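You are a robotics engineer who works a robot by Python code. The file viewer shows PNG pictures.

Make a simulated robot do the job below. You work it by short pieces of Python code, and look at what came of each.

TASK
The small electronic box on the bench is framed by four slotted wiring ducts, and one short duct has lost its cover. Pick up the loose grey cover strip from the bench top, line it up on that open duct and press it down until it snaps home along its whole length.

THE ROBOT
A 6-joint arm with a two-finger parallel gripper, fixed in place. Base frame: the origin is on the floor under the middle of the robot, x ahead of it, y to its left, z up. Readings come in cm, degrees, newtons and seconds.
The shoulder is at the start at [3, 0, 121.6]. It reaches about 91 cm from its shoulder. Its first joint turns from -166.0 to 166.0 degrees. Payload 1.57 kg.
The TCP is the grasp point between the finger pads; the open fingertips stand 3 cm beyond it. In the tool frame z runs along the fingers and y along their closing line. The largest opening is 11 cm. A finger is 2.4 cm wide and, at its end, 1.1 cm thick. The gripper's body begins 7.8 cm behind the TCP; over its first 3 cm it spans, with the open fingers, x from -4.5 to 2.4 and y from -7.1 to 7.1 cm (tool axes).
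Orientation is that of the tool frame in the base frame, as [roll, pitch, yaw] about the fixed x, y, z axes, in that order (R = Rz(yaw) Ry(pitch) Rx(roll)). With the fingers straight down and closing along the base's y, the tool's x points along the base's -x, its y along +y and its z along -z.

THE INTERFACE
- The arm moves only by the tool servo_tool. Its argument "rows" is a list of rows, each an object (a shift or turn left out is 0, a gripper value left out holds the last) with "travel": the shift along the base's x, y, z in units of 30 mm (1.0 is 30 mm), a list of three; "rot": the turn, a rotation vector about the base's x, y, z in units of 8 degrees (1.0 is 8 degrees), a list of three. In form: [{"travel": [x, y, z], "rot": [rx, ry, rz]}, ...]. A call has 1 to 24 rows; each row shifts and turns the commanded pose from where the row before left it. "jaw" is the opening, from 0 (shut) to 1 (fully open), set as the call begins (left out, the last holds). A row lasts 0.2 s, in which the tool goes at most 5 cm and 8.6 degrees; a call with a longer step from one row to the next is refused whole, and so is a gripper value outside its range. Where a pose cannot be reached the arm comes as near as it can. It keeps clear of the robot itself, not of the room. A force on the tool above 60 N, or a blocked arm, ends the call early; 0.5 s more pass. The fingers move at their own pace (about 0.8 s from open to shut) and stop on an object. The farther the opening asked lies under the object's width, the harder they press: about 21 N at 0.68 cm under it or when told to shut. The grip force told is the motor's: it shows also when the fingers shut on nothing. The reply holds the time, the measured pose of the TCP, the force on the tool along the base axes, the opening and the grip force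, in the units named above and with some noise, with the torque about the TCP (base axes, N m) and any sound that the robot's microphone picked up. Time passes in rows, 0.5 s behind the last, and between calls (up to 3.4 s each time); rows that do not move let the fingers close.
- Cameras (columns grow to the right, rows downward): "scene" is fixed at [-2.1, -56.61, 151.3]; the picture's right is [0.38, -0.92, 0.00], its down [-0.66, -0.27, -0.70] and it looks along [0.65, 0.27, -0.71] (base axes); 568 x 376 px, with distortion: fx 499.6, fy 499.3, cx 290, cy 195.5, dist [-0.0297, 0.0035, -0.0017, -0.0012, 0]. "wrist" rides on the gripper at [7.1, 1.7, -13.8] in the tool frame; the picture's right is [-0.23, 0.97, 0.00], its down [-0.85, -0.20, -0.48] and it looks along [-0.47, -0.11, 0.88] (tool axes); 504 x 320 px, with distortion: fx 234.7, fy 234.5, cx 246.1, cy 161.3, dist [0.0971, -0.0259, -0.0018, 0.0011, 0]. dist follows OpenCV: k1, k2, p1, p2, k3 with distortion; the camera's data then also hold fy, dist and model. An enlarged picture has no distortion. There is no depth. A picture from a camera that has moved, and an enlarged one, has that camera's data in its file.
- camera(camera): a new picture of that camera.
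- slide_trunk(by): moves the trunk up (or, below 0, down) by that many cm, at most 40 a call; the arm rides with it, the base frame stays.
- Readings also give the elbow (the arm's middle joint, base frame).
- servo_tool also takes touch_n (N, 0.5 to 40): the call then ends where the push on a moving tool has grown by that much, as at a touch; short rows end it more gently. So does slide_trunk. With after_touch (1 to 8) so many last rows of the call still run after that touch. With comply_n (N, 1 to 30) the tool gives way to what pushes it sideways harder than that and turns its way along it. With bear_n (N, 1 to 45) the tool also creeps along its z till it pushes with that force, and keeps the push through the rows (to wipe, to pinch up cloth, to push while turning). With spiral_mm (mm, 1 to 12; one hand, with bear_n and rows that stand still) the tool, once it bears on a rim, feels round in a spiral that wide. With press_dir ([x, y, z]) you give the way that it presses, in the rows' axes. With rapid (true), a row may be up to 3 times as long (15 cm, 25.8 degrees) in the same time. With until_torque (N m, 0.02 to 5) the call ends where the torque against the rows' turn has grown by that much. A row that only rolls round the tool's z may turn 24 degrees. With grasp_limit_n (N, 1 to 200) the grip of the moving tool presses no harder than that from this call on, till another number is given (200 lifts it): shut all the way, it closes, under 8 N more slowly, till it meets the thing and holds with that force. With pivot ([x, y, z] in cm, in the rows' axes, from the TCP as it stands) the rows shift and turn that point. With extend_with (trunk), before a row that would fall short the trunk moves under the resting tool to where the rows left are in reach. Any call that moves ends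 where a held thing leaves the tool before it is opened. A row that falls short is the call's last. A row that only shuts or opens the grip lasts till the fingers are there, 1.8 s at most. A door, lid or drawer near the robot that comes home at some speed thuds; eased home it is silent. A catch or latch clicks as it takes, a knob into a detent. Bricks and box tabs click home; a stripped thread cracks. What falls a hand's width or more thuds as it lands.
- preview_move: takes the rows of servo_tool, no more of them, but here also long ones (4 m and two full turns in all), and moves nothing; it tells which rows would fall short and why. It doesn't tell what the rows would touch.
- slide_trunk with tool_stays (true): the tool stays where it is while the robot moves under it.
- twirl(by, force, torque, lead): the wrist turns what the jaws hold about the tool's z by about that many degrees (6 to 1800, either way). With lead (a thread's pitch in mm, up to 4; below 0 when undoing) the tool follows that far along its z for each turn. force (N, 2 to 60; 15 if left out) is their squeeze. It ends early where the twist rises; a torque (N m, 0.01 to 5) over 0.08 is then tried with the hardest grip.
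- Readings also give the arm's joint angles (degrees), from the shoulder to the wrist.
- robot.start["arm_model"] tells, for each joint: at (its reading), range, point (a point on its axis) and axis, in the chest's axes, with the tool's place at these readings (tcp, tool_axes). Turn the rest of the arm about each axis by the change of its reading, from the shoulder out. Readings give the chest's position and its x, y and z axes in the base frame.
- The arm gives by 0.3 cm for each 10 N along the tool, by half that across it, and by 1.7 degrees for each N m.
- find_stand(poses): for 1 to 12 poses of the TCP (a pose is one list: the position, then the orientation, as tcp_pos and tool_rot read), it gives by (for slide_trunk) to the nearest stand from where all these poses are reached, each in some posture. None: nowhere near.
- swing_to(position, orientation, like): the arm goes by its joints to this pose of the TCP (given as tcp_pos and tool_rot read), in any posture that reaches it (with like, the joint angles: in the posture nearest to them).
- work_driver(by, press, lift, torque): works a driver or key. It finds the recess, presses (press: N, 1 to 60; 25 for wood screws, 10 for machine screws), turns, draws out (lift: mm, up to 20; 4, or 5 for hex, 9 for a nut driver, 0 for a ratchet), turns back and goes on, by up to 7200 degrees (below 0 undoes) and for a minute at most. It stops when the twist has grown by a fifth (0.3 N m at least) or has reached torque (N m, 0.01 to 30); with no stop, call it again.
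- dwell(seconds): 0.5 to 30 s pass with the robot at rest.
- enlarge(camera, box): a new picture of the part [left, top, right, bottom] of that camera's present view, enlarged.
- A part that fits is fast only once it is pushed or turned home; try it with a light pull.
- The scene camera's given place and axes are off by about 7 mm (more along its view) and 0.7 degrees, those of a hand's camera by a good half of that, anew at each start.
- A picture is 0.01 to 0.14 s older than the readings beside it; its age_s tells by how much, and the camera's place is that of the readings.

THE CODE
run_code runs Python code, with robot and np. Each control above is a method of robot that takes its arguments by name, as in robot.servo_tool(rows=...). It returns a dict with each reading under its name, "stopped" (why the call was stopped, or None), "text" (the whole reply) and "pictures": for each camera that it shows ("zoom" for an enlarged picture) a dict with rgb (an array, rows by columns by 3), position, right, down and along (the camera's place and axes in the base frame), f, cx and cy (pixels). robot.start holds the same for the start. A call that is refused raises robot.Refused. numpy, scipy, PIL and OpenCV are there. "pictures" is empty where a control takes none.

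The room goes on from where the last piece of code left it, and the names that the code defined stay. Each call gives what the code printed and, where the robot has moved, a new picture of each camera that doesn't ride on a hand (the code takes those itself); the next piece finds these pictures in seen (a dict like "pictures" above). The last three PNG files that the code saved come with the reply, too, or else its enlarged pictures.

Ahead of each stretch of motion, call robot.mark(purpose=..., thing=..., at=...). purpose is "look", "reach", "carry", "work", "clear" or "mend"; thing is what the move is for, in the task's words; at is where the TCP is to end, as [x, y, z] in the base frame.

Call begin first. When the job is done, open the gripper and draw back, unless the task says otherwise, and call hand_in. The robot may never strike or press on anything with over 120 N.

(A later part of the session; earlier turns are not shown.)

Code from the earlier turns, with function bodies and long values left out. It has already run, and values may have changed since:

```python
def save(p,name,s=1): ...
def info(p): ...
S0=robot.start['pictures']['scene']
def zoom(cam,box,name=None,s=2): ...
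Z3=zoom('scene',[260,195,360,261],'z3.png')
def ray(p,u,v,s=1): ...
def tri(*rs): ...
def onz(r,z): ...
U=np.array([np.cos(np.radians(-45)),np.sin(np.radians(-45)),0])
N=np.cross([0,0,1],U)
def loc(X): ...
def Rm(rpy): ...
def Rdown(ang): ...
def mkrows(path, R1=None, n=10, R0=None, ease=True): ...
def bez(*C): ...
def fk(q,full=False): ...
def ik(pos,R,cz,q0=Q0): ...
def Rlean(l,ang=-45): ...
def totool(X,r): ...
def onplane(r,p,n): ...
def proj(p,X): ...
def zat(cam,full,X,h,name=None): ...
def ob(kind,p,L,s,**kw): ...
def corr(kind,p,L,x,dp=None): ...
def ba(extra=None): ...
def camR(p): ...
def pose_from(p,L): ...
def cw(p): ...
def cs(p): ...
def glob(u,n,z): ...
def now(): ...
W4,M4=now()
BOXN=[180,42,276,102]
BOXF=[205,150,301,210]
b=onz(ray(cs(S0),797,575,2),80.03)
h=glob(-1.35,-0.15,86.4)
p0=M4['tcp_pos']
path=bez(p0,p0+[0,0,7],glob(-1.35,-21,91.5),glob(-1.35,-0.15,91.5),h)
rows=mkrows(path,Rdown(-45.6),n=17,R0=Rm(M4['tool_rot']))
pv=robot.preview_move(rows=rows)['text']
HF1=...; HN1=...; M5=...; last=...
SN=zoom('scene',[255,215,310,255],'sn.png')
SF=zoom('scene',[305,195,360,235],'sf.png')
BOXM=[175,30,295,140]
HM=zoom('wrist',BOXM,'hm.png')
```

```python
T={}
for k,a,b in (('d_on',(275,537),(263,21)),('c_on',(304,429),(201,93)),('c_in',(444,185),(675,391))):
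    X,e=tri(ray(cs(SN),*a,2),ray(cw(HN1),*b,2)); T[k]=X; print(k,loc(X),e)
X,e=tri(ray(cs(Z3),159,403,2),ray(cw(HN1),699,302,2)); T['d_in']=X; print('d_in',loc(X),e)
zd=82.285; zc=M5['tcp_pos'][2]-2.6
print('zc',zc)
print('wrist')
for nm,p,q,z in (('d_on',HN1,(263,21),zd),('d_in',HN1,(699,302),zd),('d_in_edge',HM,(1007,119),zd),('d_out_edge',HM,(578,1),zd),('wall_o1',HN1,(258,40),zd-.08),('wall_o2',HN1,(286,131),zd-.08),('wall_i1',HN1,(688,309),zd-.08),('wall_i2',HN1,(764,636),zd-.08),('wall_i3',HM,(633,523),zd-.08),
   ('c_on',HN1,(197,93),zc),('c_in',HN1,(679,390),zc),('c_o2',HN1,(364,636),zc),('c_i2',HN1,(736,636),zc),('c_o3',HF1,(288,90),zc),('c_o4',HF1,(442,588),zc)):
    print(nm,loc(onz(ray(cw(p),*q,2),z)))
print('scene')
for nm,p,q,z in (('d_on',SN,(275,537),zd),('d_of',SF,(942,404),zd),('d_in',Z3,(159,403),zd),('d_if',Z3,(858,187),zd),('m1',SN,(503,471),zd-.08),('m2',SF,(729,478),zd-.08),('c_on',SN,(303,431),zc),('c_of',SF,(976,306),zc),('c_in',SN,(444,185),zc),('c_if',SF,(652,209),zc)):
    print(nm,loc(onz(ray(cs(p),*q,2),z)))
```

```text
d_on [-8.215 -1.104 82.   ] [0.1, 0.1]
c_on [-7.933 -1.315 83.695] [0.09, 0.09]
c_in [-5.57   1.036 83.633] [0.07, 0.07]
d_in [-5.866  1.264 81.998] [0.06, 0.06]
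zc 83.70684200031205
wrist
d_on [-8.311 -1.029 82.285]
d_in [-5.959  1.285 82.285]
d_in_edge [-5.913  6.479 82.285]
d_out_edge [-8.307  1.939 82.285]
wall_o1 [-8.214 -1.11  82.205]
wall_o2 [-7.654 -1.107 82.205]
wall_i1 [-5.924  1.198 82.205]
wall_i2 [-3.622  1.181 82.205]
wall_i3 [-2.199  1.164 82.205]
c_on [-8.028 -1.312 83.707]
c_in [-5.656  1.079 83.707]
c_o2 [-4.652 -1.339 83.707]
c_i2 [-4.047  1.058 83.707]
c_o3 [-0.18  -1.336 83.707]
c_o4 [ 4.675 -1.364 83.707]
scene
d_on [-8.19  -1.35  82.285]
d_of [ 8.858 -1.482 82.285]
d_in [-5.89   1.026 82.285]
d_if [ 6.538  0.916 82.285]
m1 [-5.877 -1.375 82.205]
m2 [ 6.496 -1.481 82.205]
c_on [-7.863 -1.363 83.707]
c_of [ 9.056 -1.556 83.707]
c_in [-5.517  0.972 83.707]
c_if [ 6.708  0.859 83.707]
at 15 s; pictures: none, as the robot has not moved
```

```python
def rel(du=0,dn=0,dz=0,yaw=0,pitch=0,n=5,ease=True):
    d=du*U+dn*N+np.array([0,0,dz]); rv=np.array([0,0,yaw])-N*pitch
    t=np.linspace(0,1,n+1); s=np.diff(t*t*(3-2*t) if ease else t)
    return [{'travel':(d*k/3).tolist(),'rot':(rv*k/8).tolist()} for k in s]
def endof(rows): return (np.array(last['tcp_pos'])+3*sum(np.array(r.get('travel',[0,0,0])) for r in rows)).tolist()
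rows=rel(-0.2,0.15,-1.0,yaw=-0.2,pitch=0.3,n=5)
robot.mark(purpose='carry',thing='grey cover strip',at=endof(rows))
last=robot.servo_tool(rows=rows,touch_n=3); print(last['text'])
W6,M6=now(); print(M6,loc(M6['tcp_pos']),loc(np.array(last['tcp_pos'])))
SN=zoom('scene',[255,215,310,255],'sn.png'); SF=zoom('scene',[305,195,360,235],'sf.png')
HM=zoom('wrist',BOXM); HN2=zoom('wrist',BOXN,'hn0.png')
```

```text
t: 16.3
tcp_pos: [53.55, -35.97, 85.38]
tool_rot: [-179.8, 0.1, 134.6]
wrist_force: [-0.2, 0.4, -0.2]
torque: [0.01, 0.04, 0.04]
grip_width: 2.3
gripper_force: 21.4
joint angles: [35.4, 64.6, 0.0, 54.4, -20.1, 71.6, -9.7]
elbow: [29.74, -19.05, 121.72]
joints allow a turn about the tool's z of: [180.0, -160.0]
trunk travel left (down, up): [-9.7, 49.3]
chest position: [0.02, -0.05, 110.47]
chest axes: [[1.0, 0.0, 0.0], [0.0, 1.0, 0.0001], [0.0, -0.0001, 1.0]]
{'tcp_pos': array([ 53.452, -36.053,  85.424]), 'tool_rot': array([-179.726,    0.206,  134.494]), 'grip_width': 2.3} [-1.411 -0.071 85.424] [-1.4    0.057 85.38 ]
at 16 s; pictures: scene, sn.png, sf.png, hn0.png
```

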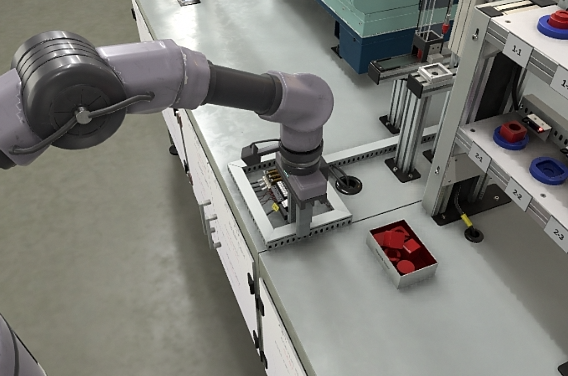

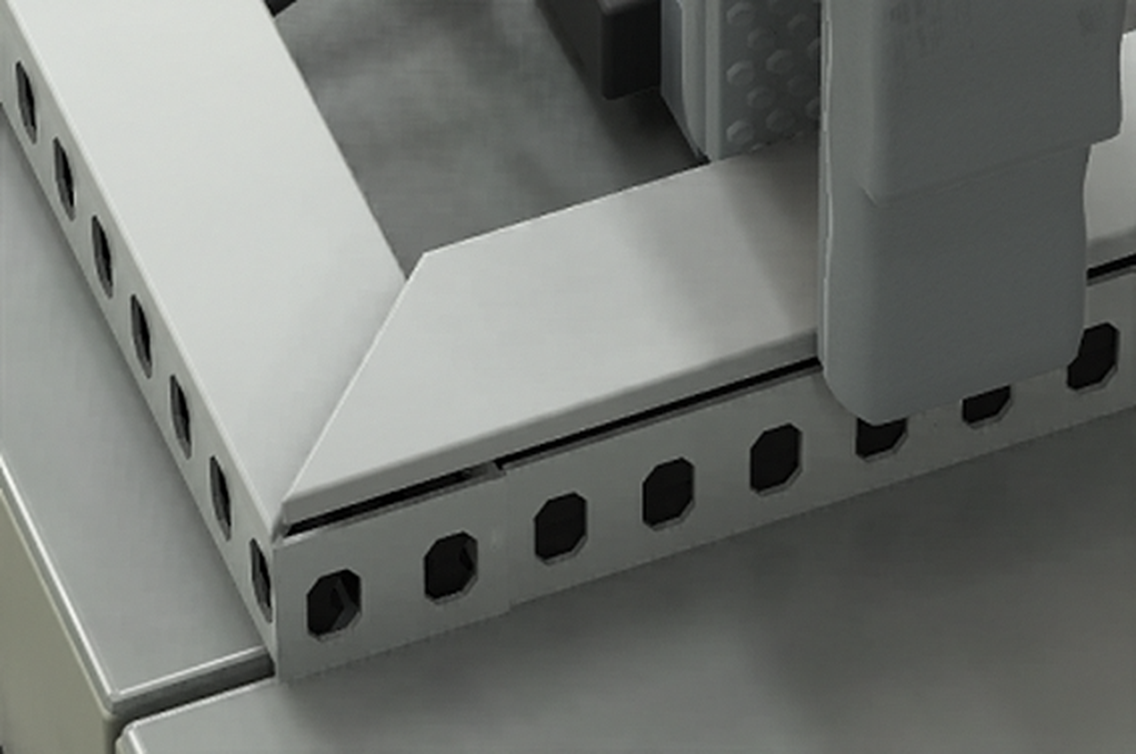

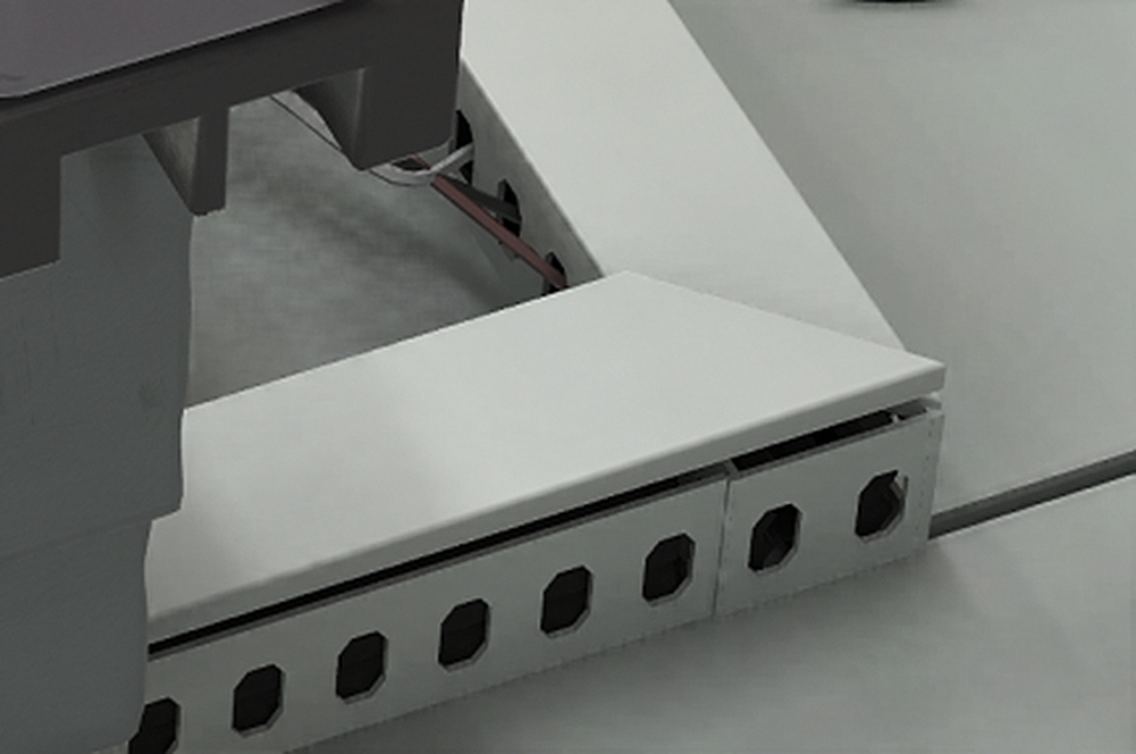

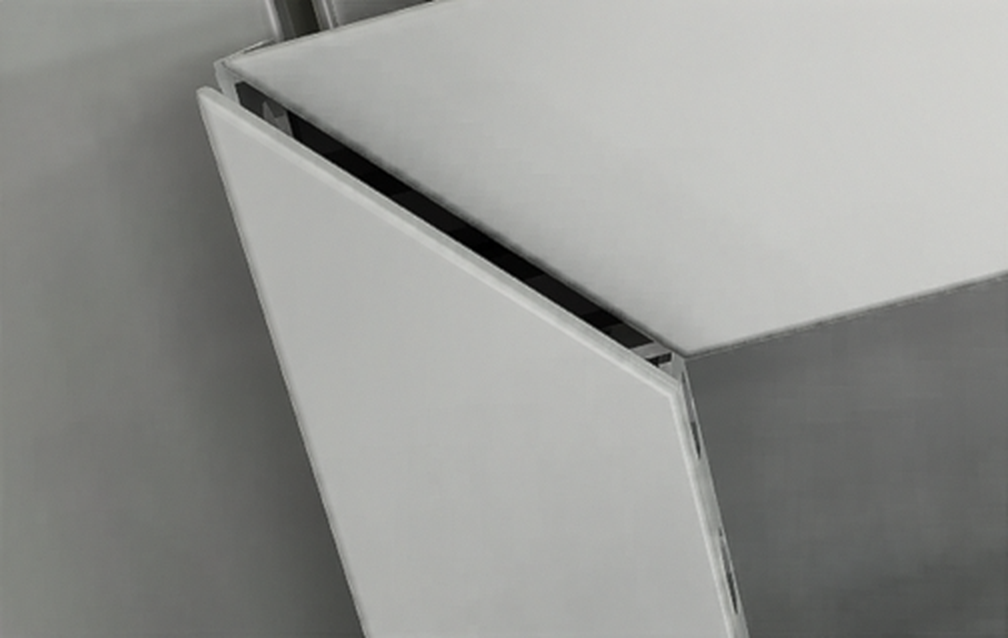

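```python
for k,a,b in (('d_on',(275,537),(222,63)),('c_on',(284,497),(201,93)),('c_in',(426,254),(675,391))):
    X,e=tri(ray(cs(SN),*a,2),ray(cw(HN2),*b,2)); T[k]=X; print(k,loc(X),e)
X,e=tri(ray(cs(Z3),159,403,2),ray(cw(HN2),685,358,2)); T['d_in']=X; print('d_in',loc(X),e)
zd=(T['d_on'][2]+T['d_in'][2])/2; zc=(T['c_on'][2]+T['c_in'][2])/2
print('wrist')
for nm,p,q,z in (('d_on',HN2,(222,63),zd),('d_in',HN2,(685,358),zd),('d_in_edge',HN2,(1007,271),zd),('wall_o1',HN2,(218,82),zd-.08),('wall_i1',HN2,(675,366),zd-.08),('wall_ibot',HN2,(748,636),zd-2.15),('wall_ibot0',HN2,(685,375),zd-2.15),
   ('c_on',HN2,(197,93),zc),('c_in',HN2,(679,390),zc),('c_o2',HN2,(364,636),zc),('c_i2',HN2,(736,636),zc)):
    print(nm,loc(onz(ray(cw(p),*q,2),z)))
print('scene')
for nm,p,q,z in (('d_on',SN,(275,537),zd),('d_of',SF,(942,404),zd),('d_in',Z3,(159,403),zd),('d_if',Z3,(858,187),zd),('m1',SN,(503,471),zd-.08),('m2',SF,(729,478),zd-.08),('c_on',SN,(283,499),zc),('c_of',SF,(946,366),zc),('c_in',SN,(426,254),zc),('c_if',SF,(625,269),zc)):
    print(nm,loc(onz(ray(cs(p),*q,2),z)))
```

```text
d_on [-8.168 -1.174 82.068] [0.04, 0.04]
c_on [-8.064 -1.235 82.684] [0.02, 0.02]
c_in [-5.682  1.113 82.619] [0.01, 0.01]
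d_in [-5.805  1.204 82.064] [0.02, 0.02]
wrist
d_on [-8.203 -1.165 82.066]
d_in [-5.786  1.201 82.066]
d_in_edge [-5.791  3.355 82.066]
wall_o1 [-8.106 -1.241 81.986]
wall_i1 [-5.741  1.12  81.986]
wall_ibot [-3.335  1.06  79.916]
wall_ibot0 [-5.343  1.069 79.916]
c_on [-8.091 -1.259 82.652]
c_in [-5.695  1.143 82.652]
c_o2 [-4.685 -1.3   82.652]
c_i2 [-4.07   1.117 82.652]
scene
d_on [-8.133 -1.18  82.066]
d_of [ 8.97  -1.313 82.066]
d_in [-5.826  1.203 82.066]
d_if [ 6.641  1.094 82.066]
m1 [-5.813 -1.206 81.986]
m2 [ 6.6   -1.312 81.986]
c_on [-8.051 -1.233 82.652]
c_of [ 8.948 -1.329 82.652]
c_in [-5.683  1.087 82.652]
c_if [ 6.599  1.092 82.652]
at 16 s; pictures: none, as the robot has not moved
```

```python
def look(tag=''):
    global SN,SF,HN
    p,M=now(); print('cam pose',loc(M['tcp_pos']),M['tool_rot'],'read',loc(np.array(last['tcp_pos'])),'F',np.array(last['wrist_force'])@np.c_[U,N,[0,0,1]],'T',np.array(last['torque'])@np.c_[U,N,[0,0,1]])
    SN=zoom('scene',[255,215,310,255],'sn.png'); SF=zoom('scene',[305,195,360,235],'sf.png'); HN=zoom('wrist',BOXN,'hn0.png')
rows=rel(-0.04,0.03,-0.2,yaw=-0.15,n=2,ease=False)+rel(dz=-0.7,n=7,ease=False)
robot.mark(purpose='work',thing='grey cover strip on the open duct',at=endof(rel(dz=-0.6)))
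last=robot.servo_tool(rows=rows,touch_n=6); print(last['text']); look()
```

```text
t: 18.6
tcp_pos: [53.59, -36.08, 84.8]
tool_rot: [-179.8, 0.2, 134.3]
wrist_force: [-0.2, 0.0, 0.3]
torque: [0.01, -0.01, 0.01]
grip_width: 2.3
gripper_force: 20.8
joint angles: [35.3, 65.1, 0.0, 54.6, -19.8, 70.7, -8.9]
elbow: [29.61, -18.83, 121.67]
joints allow a turn about the tool's z of: [180.0, -160.0]
trunk travel left (down, up): [-9.7, 49.3]
chest position: [0.02, -0.04, 110.47]
chest axes: [[1.0, 0.0, 0.0], [0.0, 1.0, 0.0], [0.0, 0.0, 1.0]]
heard: snap
stopped in row 9: the force on the tool changed by as much as was asked; the commanded pose now lies on the row's line, as far along as the tool got
cam pose [-1.581  0.055 84.785] [-179.817    0.241  134.193] read [-1.294  0.007 84.8  ] F [-0.141 -0.141  0.3  ] T [ 0.014 -0.     0.01 ]
at 19 s; pictures: scene, sn.png, sf.png, hn0.png
```

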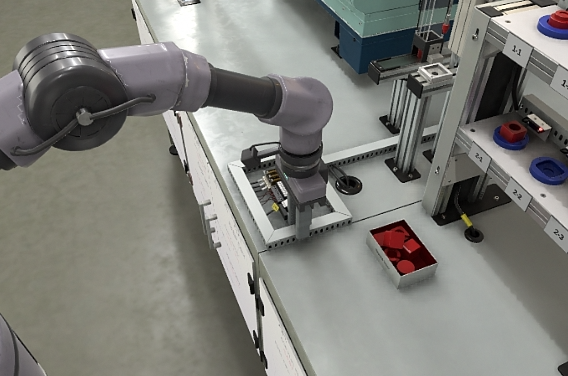

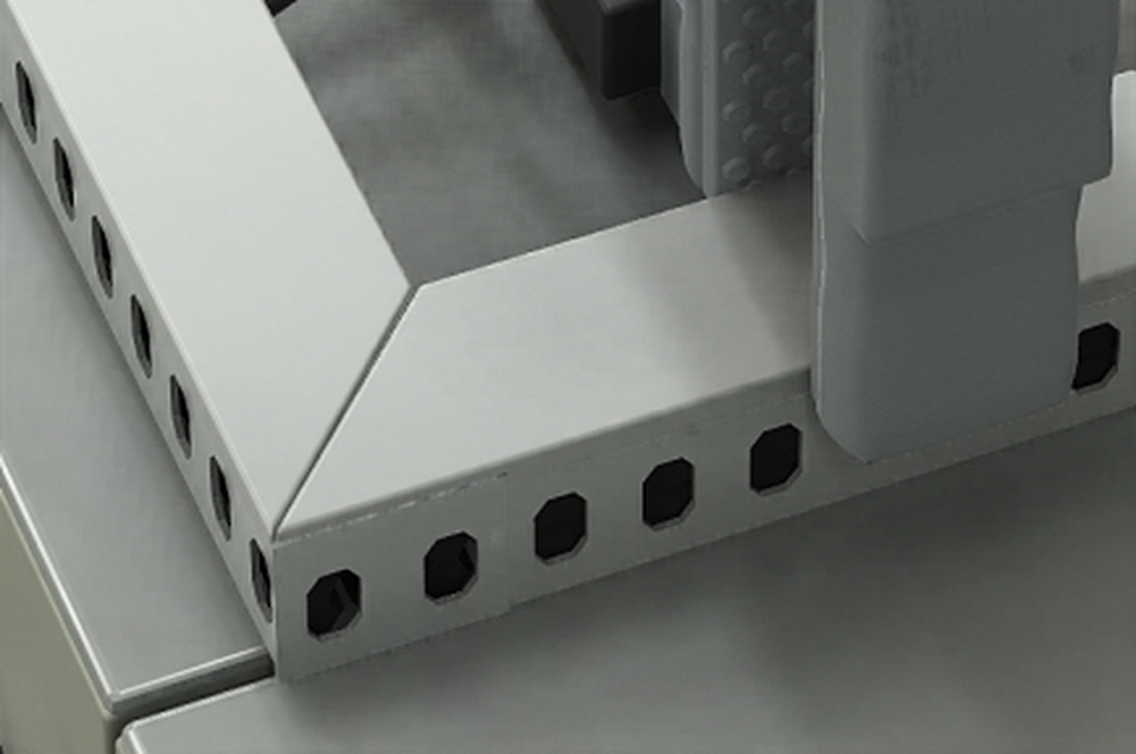

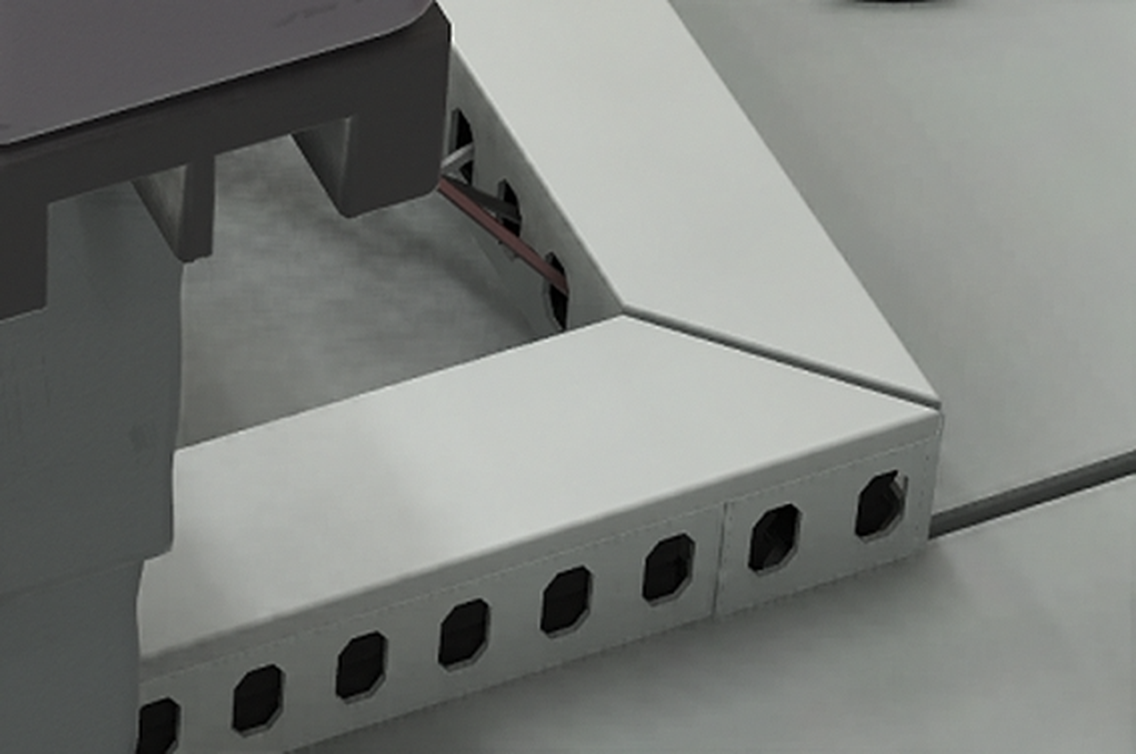

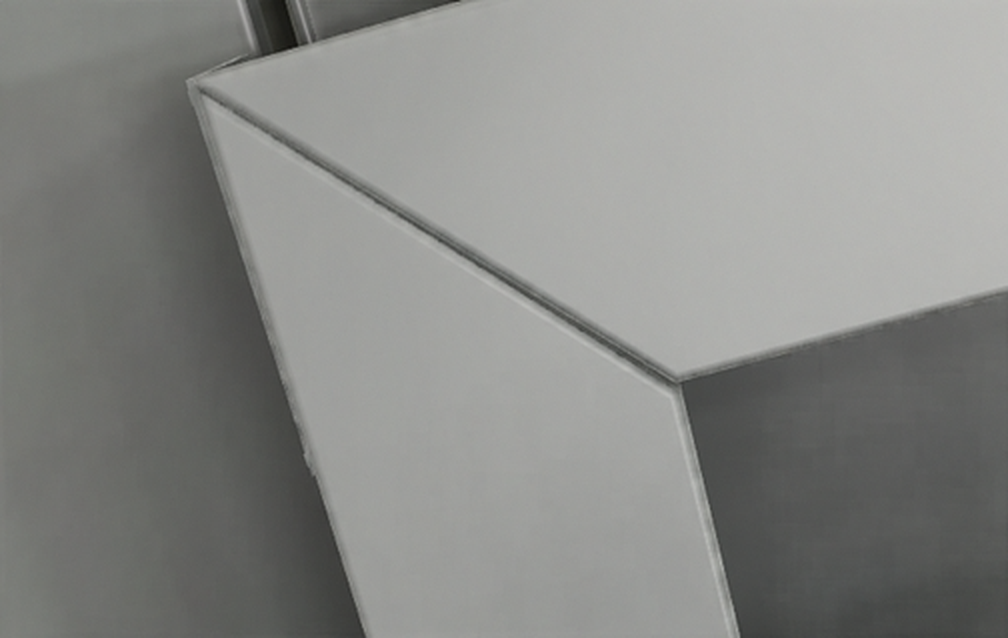

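```python
rows=rel(dz=-0.4,pitch=0.25,n=3,ease=False)+rel(dz=-0.5,n=5,ease=False)
robot.mark(purpose='work',thing='grey cover strip on the open duct',at=endof(rel(dz=-0.1)))
last=robot.servo_tool(rows=rows,touch_n=18); print(last['text']); look()
```

```text
t: 21.1
tcp_pos: [53.58, -36.08, 84.78]
tool_rot: [-179.9, 0.4, 134.4]
wrist_force: [0.2, 1.0, 2.5]
torque: [0.03, -0.07, 0.11]
grip_width: 2.3
gripper_force: 20.7
joint angles: [35.4, 64.9, 0.0, 55.0, -19.6, 70.2, -9.0]
elbow: [29.47, -18.93, 121.78]
joints allow a turn about the tool's z of: [180.0, -160.0]
trunk travel left (down, up): [-9.7, 49.3]
chest position: [0.0, -0.03, 110.46]
chest axes: [[1.0, 0.0, 0.0002], [0.0, 1.0, -0.0001], [-0.0002, 0.0001, 1.0]]
stopped in row 8: the force on the tool changed by as much as was asked; the commanded pose now lies on the row's line, as far along as the tool got
cam pose [-1.441  0.019 84.756] [-179.869    0.422  134.32 ] read [-1.301  0.    84.78 ] F [-0.566  0.849  2.5  ] T [ 0.071 -0.028  0.11 ]
at 21 s; pictures: scene, sn.png, sf.png, hn0.png
```

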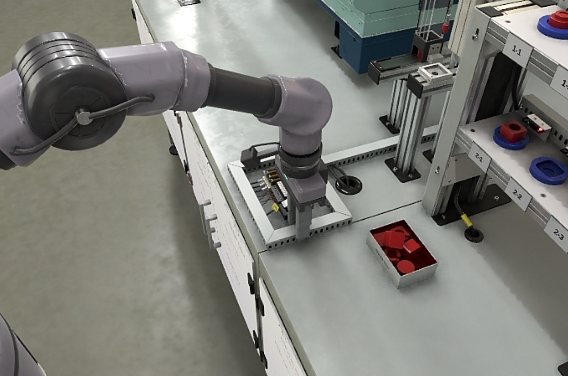

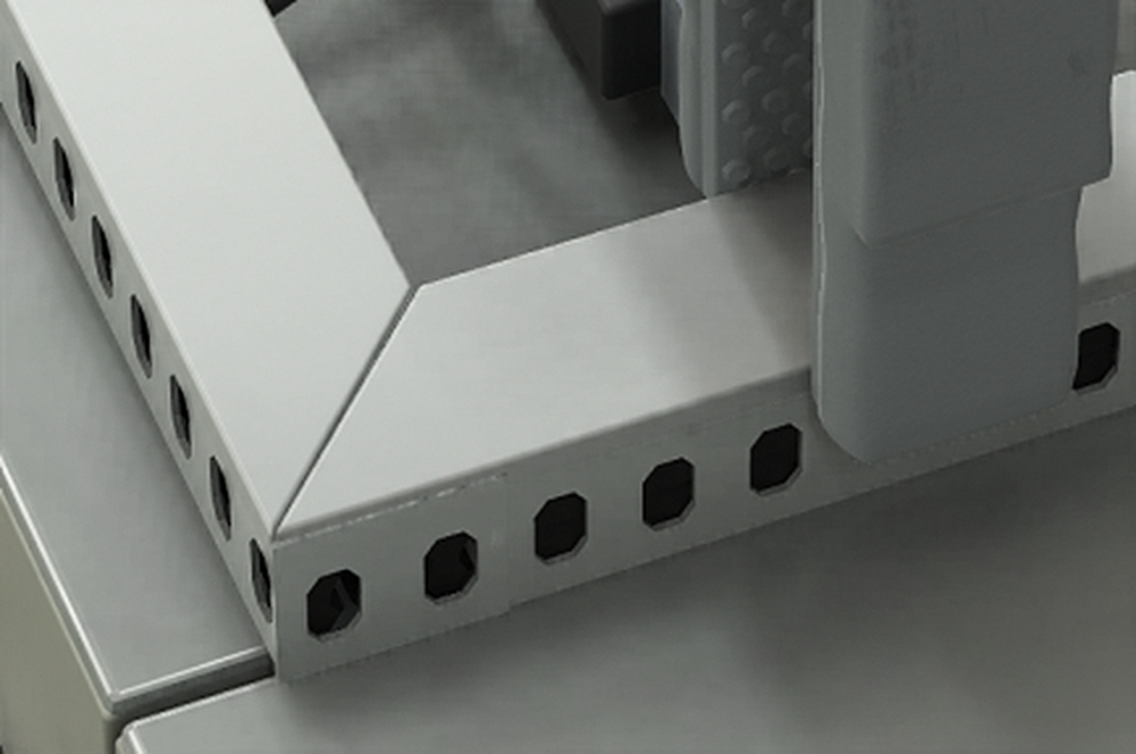

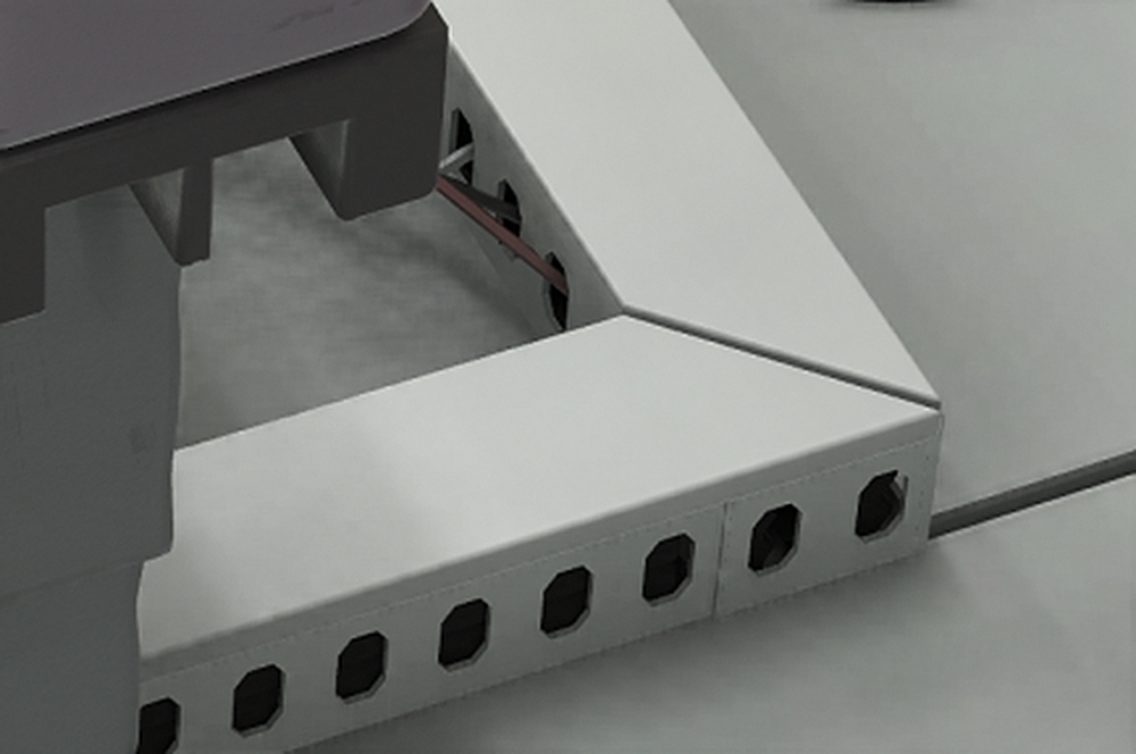

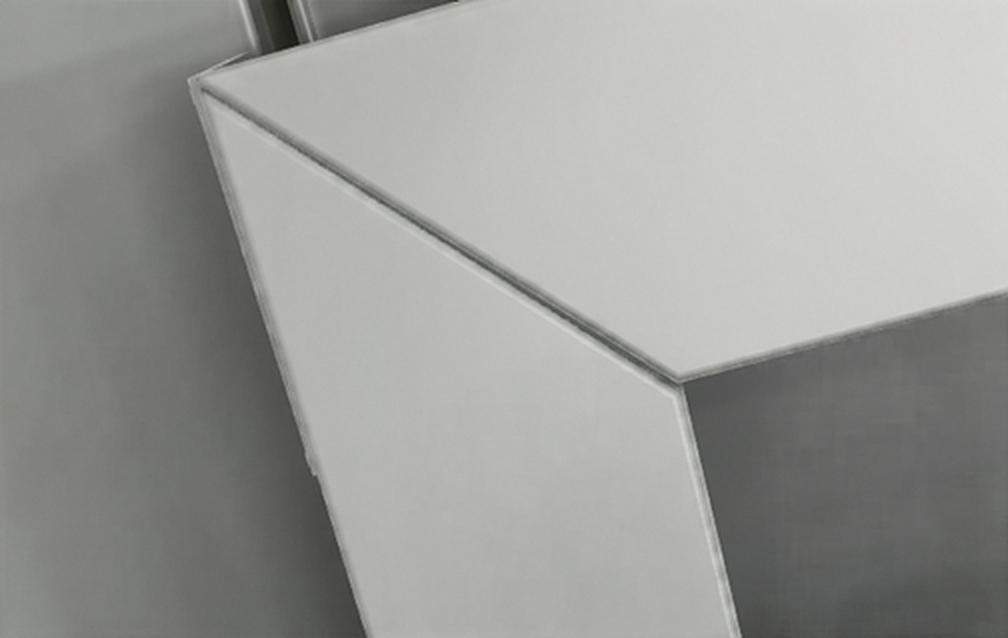

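```python
for k,a,b in (('d_on',(275,537),(194,81)),('c_on',(279,532),(204,93)),('d_in',(409,286),(678,380)),('c_in',(420,287),(678,391))):
    X,e=tri(ray(cs(SN),*a,2),ray(cw(HN),*b,2)); print(k,loc(X),e)
SNa,SFa=SN,SF
rows=rel(dz=0.36,n=6,ease=False)
robot.mark(purpose='work',thing='grey cover strip, light pull check',at=endof(rel(dz=0.05)))
last=robot.servo_tool(rows=rows,touch_n=5.5); print(last['text']); look()
```

```text
d_on [-8.152 -1.134 82.015] [0.03, 0.03]
c_on [-8.085 -1.095 82.016] [0.02, 0.02]
d_in [-5.794  1.267 82.04 ] [0.01, 0.01]
c_in [-5.706  1.245 82.001] [0.01, 0.01]
t: 23.2
tcp_pos: [53.58, -36.08, 84.78]
tool_rot: [-179.9, 0.4, 134.4]
wrist_force: [-0.6, 0.5, 0.1]
torque: [0.03, -0.02, 0.04]
grip_width: 2.3
gripper_force: 21.3
joint angles: [35.4, 64.9, 0.0, 55.0, -19.6, 70.3, -9.0]
elbow: [29.47, -18.93, 121.78]
joints allow a turn about the tool's z of: [180.0, -160.0]
trunk travel left (down, up): [-9.7, 49.3]
chest position: [0.02, -0.04, 110.47]
chest axes: [[1.0, 0.0, 0.0], [0.0, 1.0, 0.0], [0.0, 0.0, 1.0]]
stopped in row 6: the force on the tool changed by as much as was asked; the commanded pose now lies on the row's line, as far along as the tool got
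cam pose [-1.44  0.02 84.76] [-179.871    0.369  134.323] read [-1.301  0.    84.78 ] F [-0.778 -0.071  0.1  ] T [0.035 0.007 0.04 ]
at 23 s; pictures: scene, sn.png, sf.png, hn0.png
```

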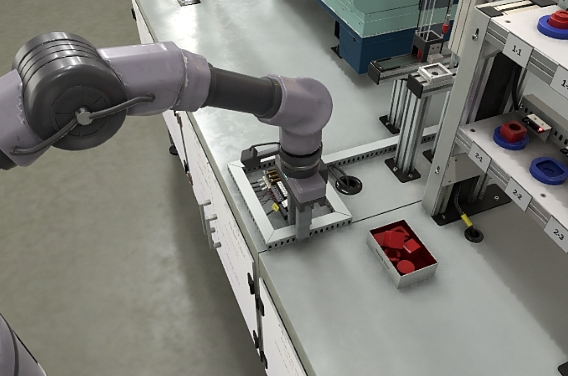

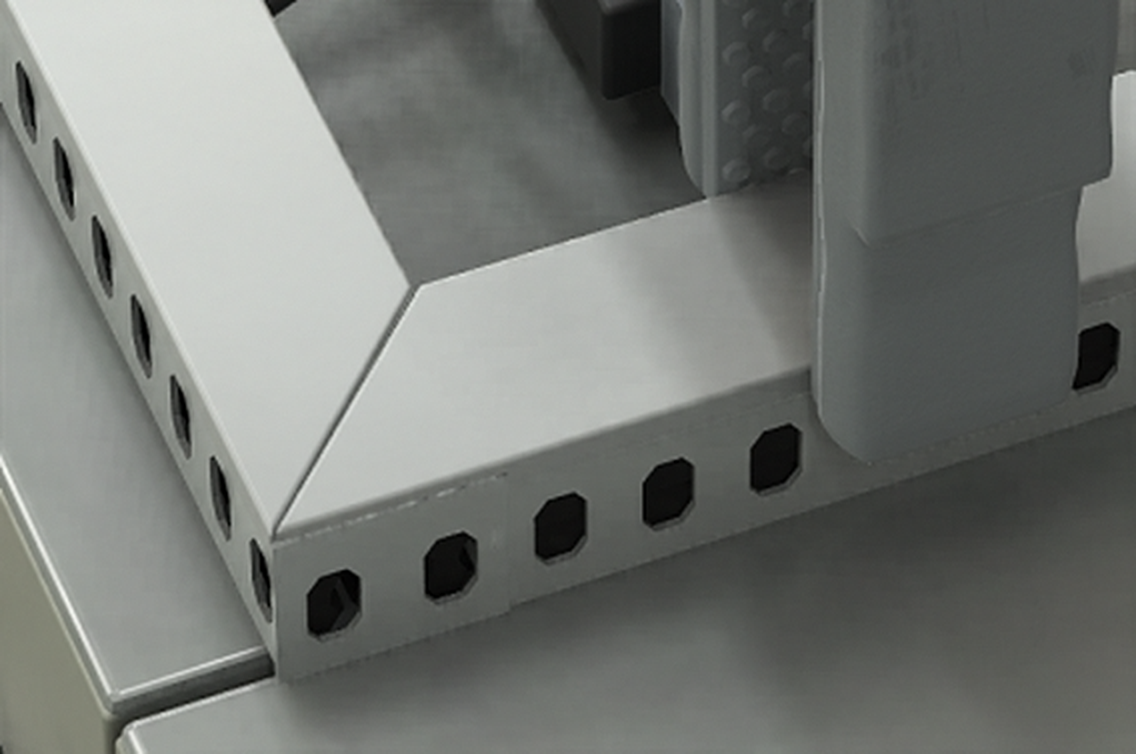

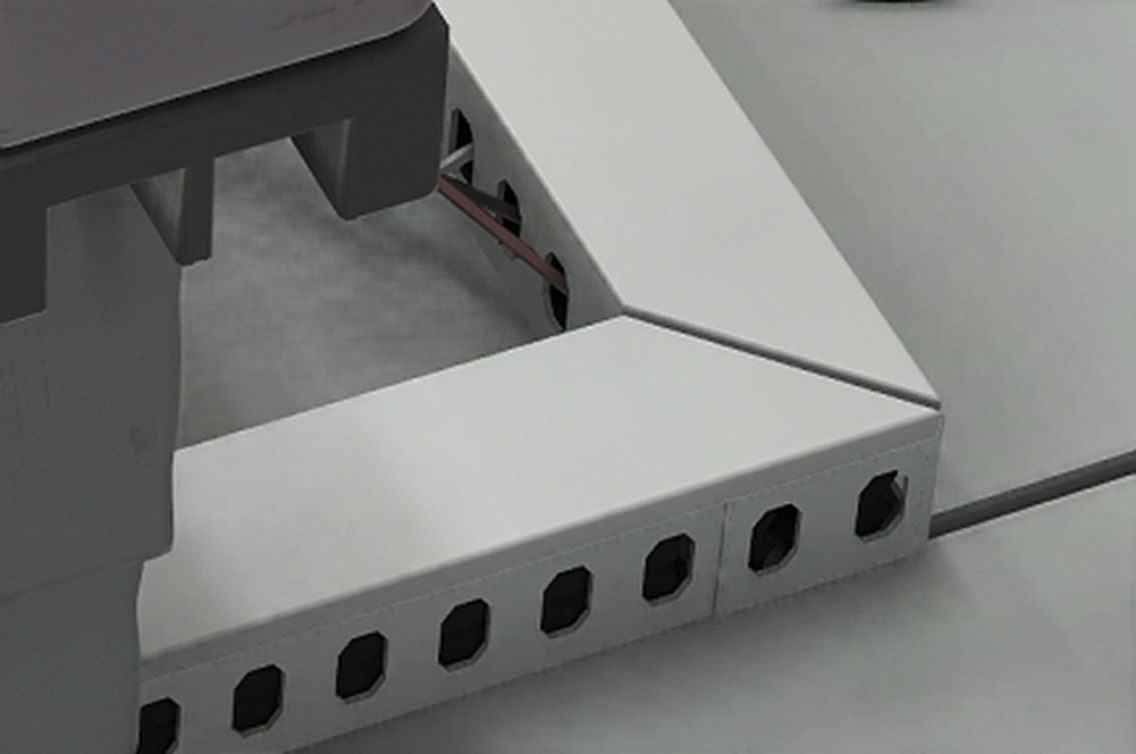

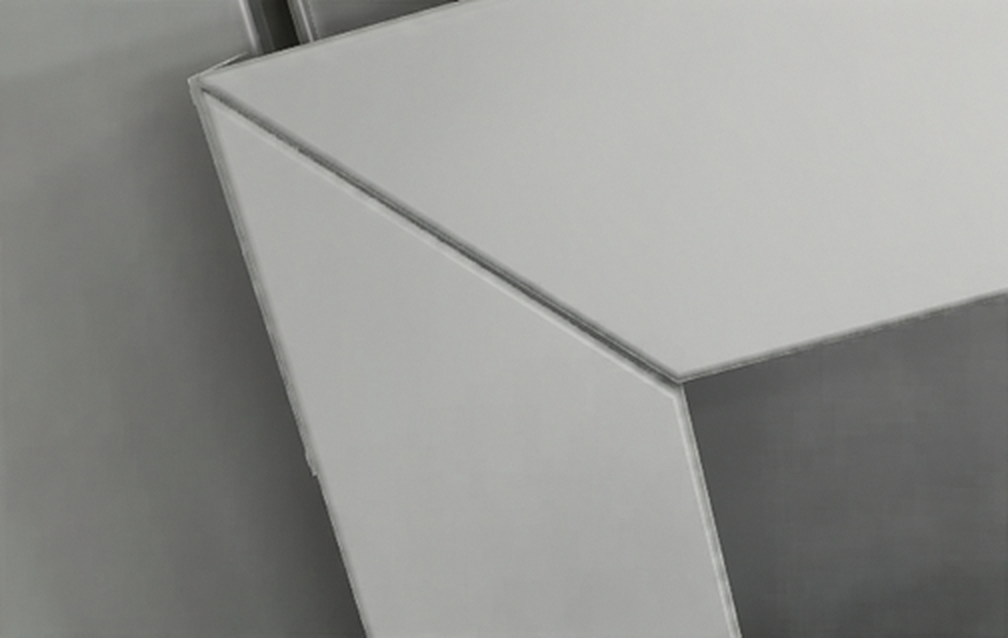

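```python
p0=np.array(last['tcp_pos']); e=p0+[0,0,13]-5*U
rows=[{}]*4+mkrows(bez(p0,p0+[0,0,8],e),n=8)
robot.mark(purpose='clear',thing='grey cover strip',at=e.tolist())
last=robot.servo_tool(rows=rows,jaw=0.28); print(last['text'])
W9,M9=now(); save(W9,'w9.png',2)
E1=zoom('scene',[260,195,360,261],'e1.png'); E2=zoom('scene',[215,130,365,260],'e2.png')
```

```text
t: 26.5
tcp_pos: [50.03, -32.55, 97.87]
tool_rot: [-179.9, 0.5, 134.3]
wrist_force: [0.3, -0.7, -0.4]
torque: [0.03, 0.04, 0.03]
grip_width: 3.11
gripper_force: 0.1
joint angles: [34.6, 44.7, 0.0, 70.4, -21.6, 76.0, -10.2]
elbow: [24.83, -14.93, 132.04]
joints allow a turn about the tool's z of: [180.0, -160.0]
trunk travel left (down, up): [-9.7, 49.3]
chest position: [0.03, -0.04, 110.47]
chest axes: [[1.0, 0.0, -0.0001], [0.0, 1.0, 0.0], [0.0001, 0.0, 1.0]]
at 27 s; pictures: scene, w9.png, e1.png, e2.png
```

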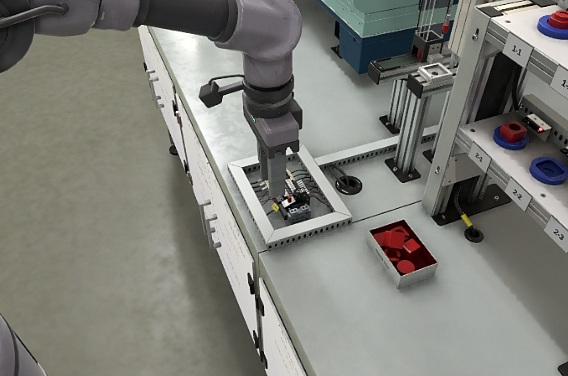

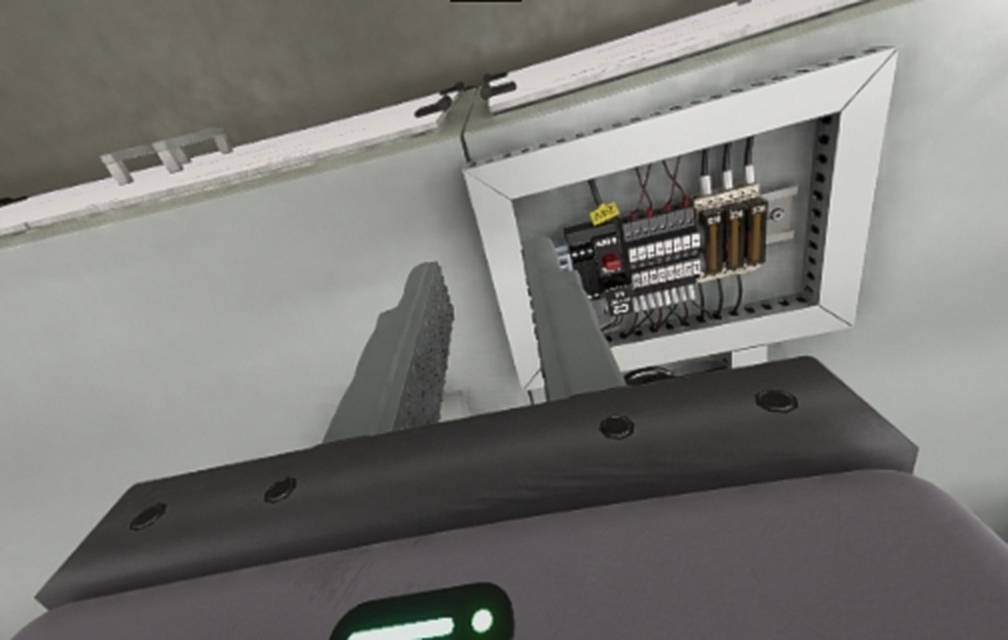

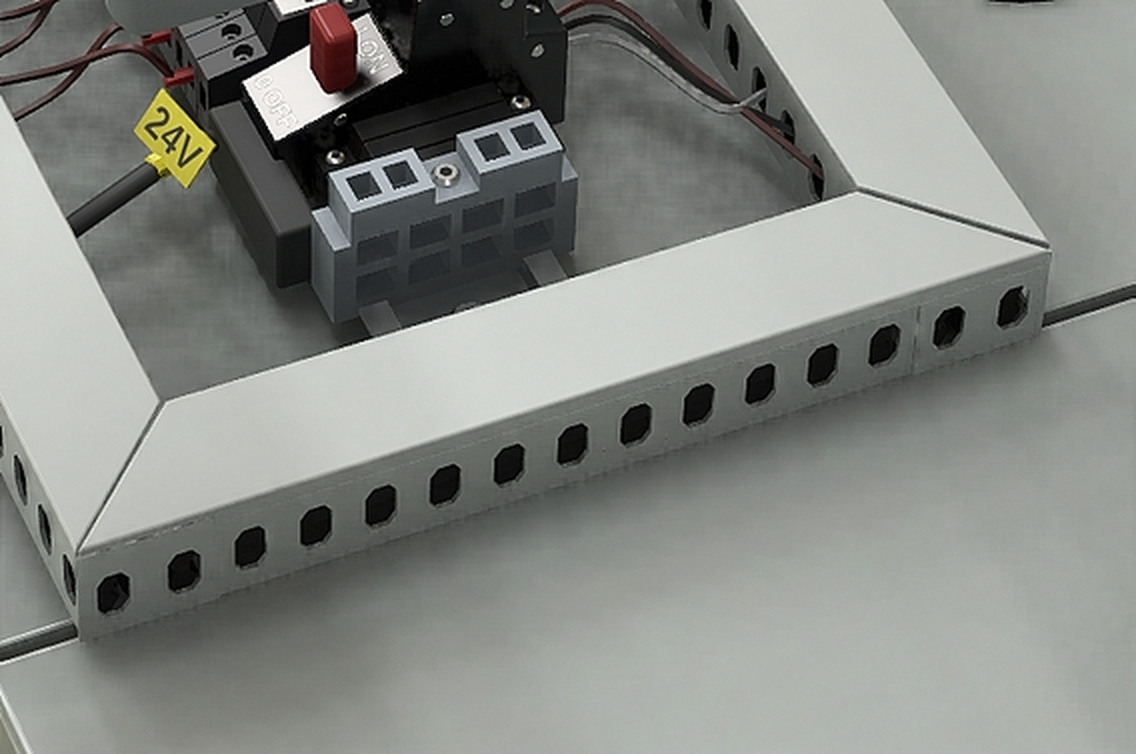

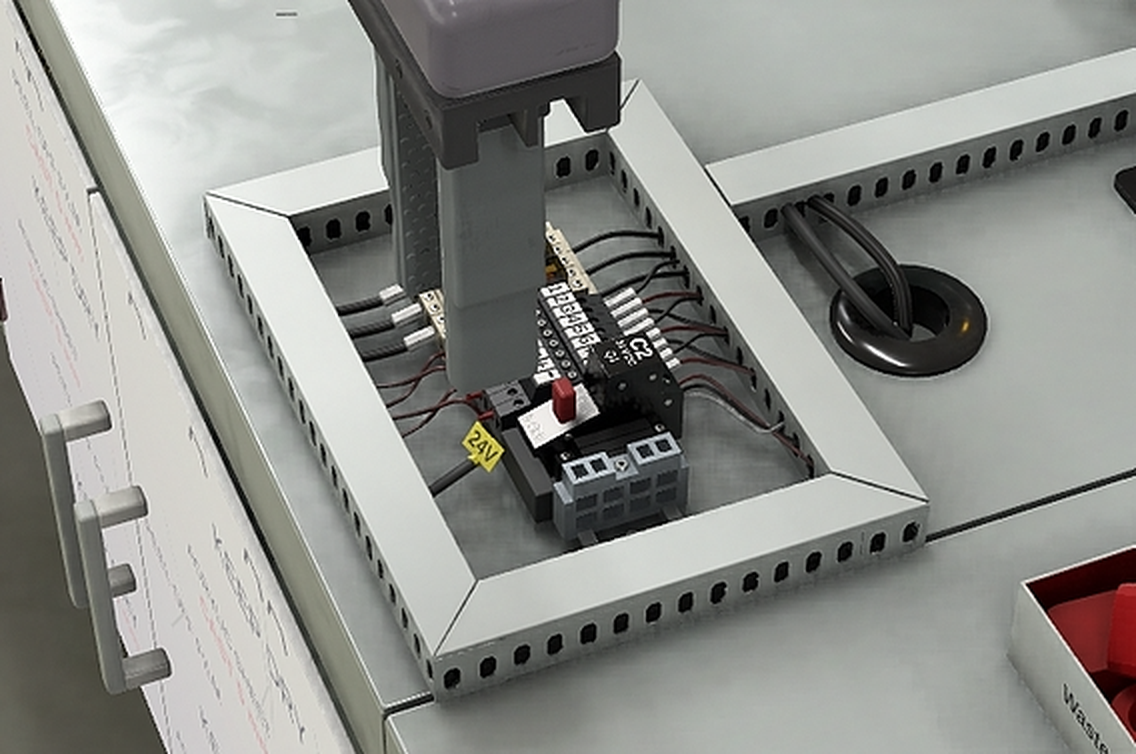

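Request:
hand_in()

```text
Handed in.
```

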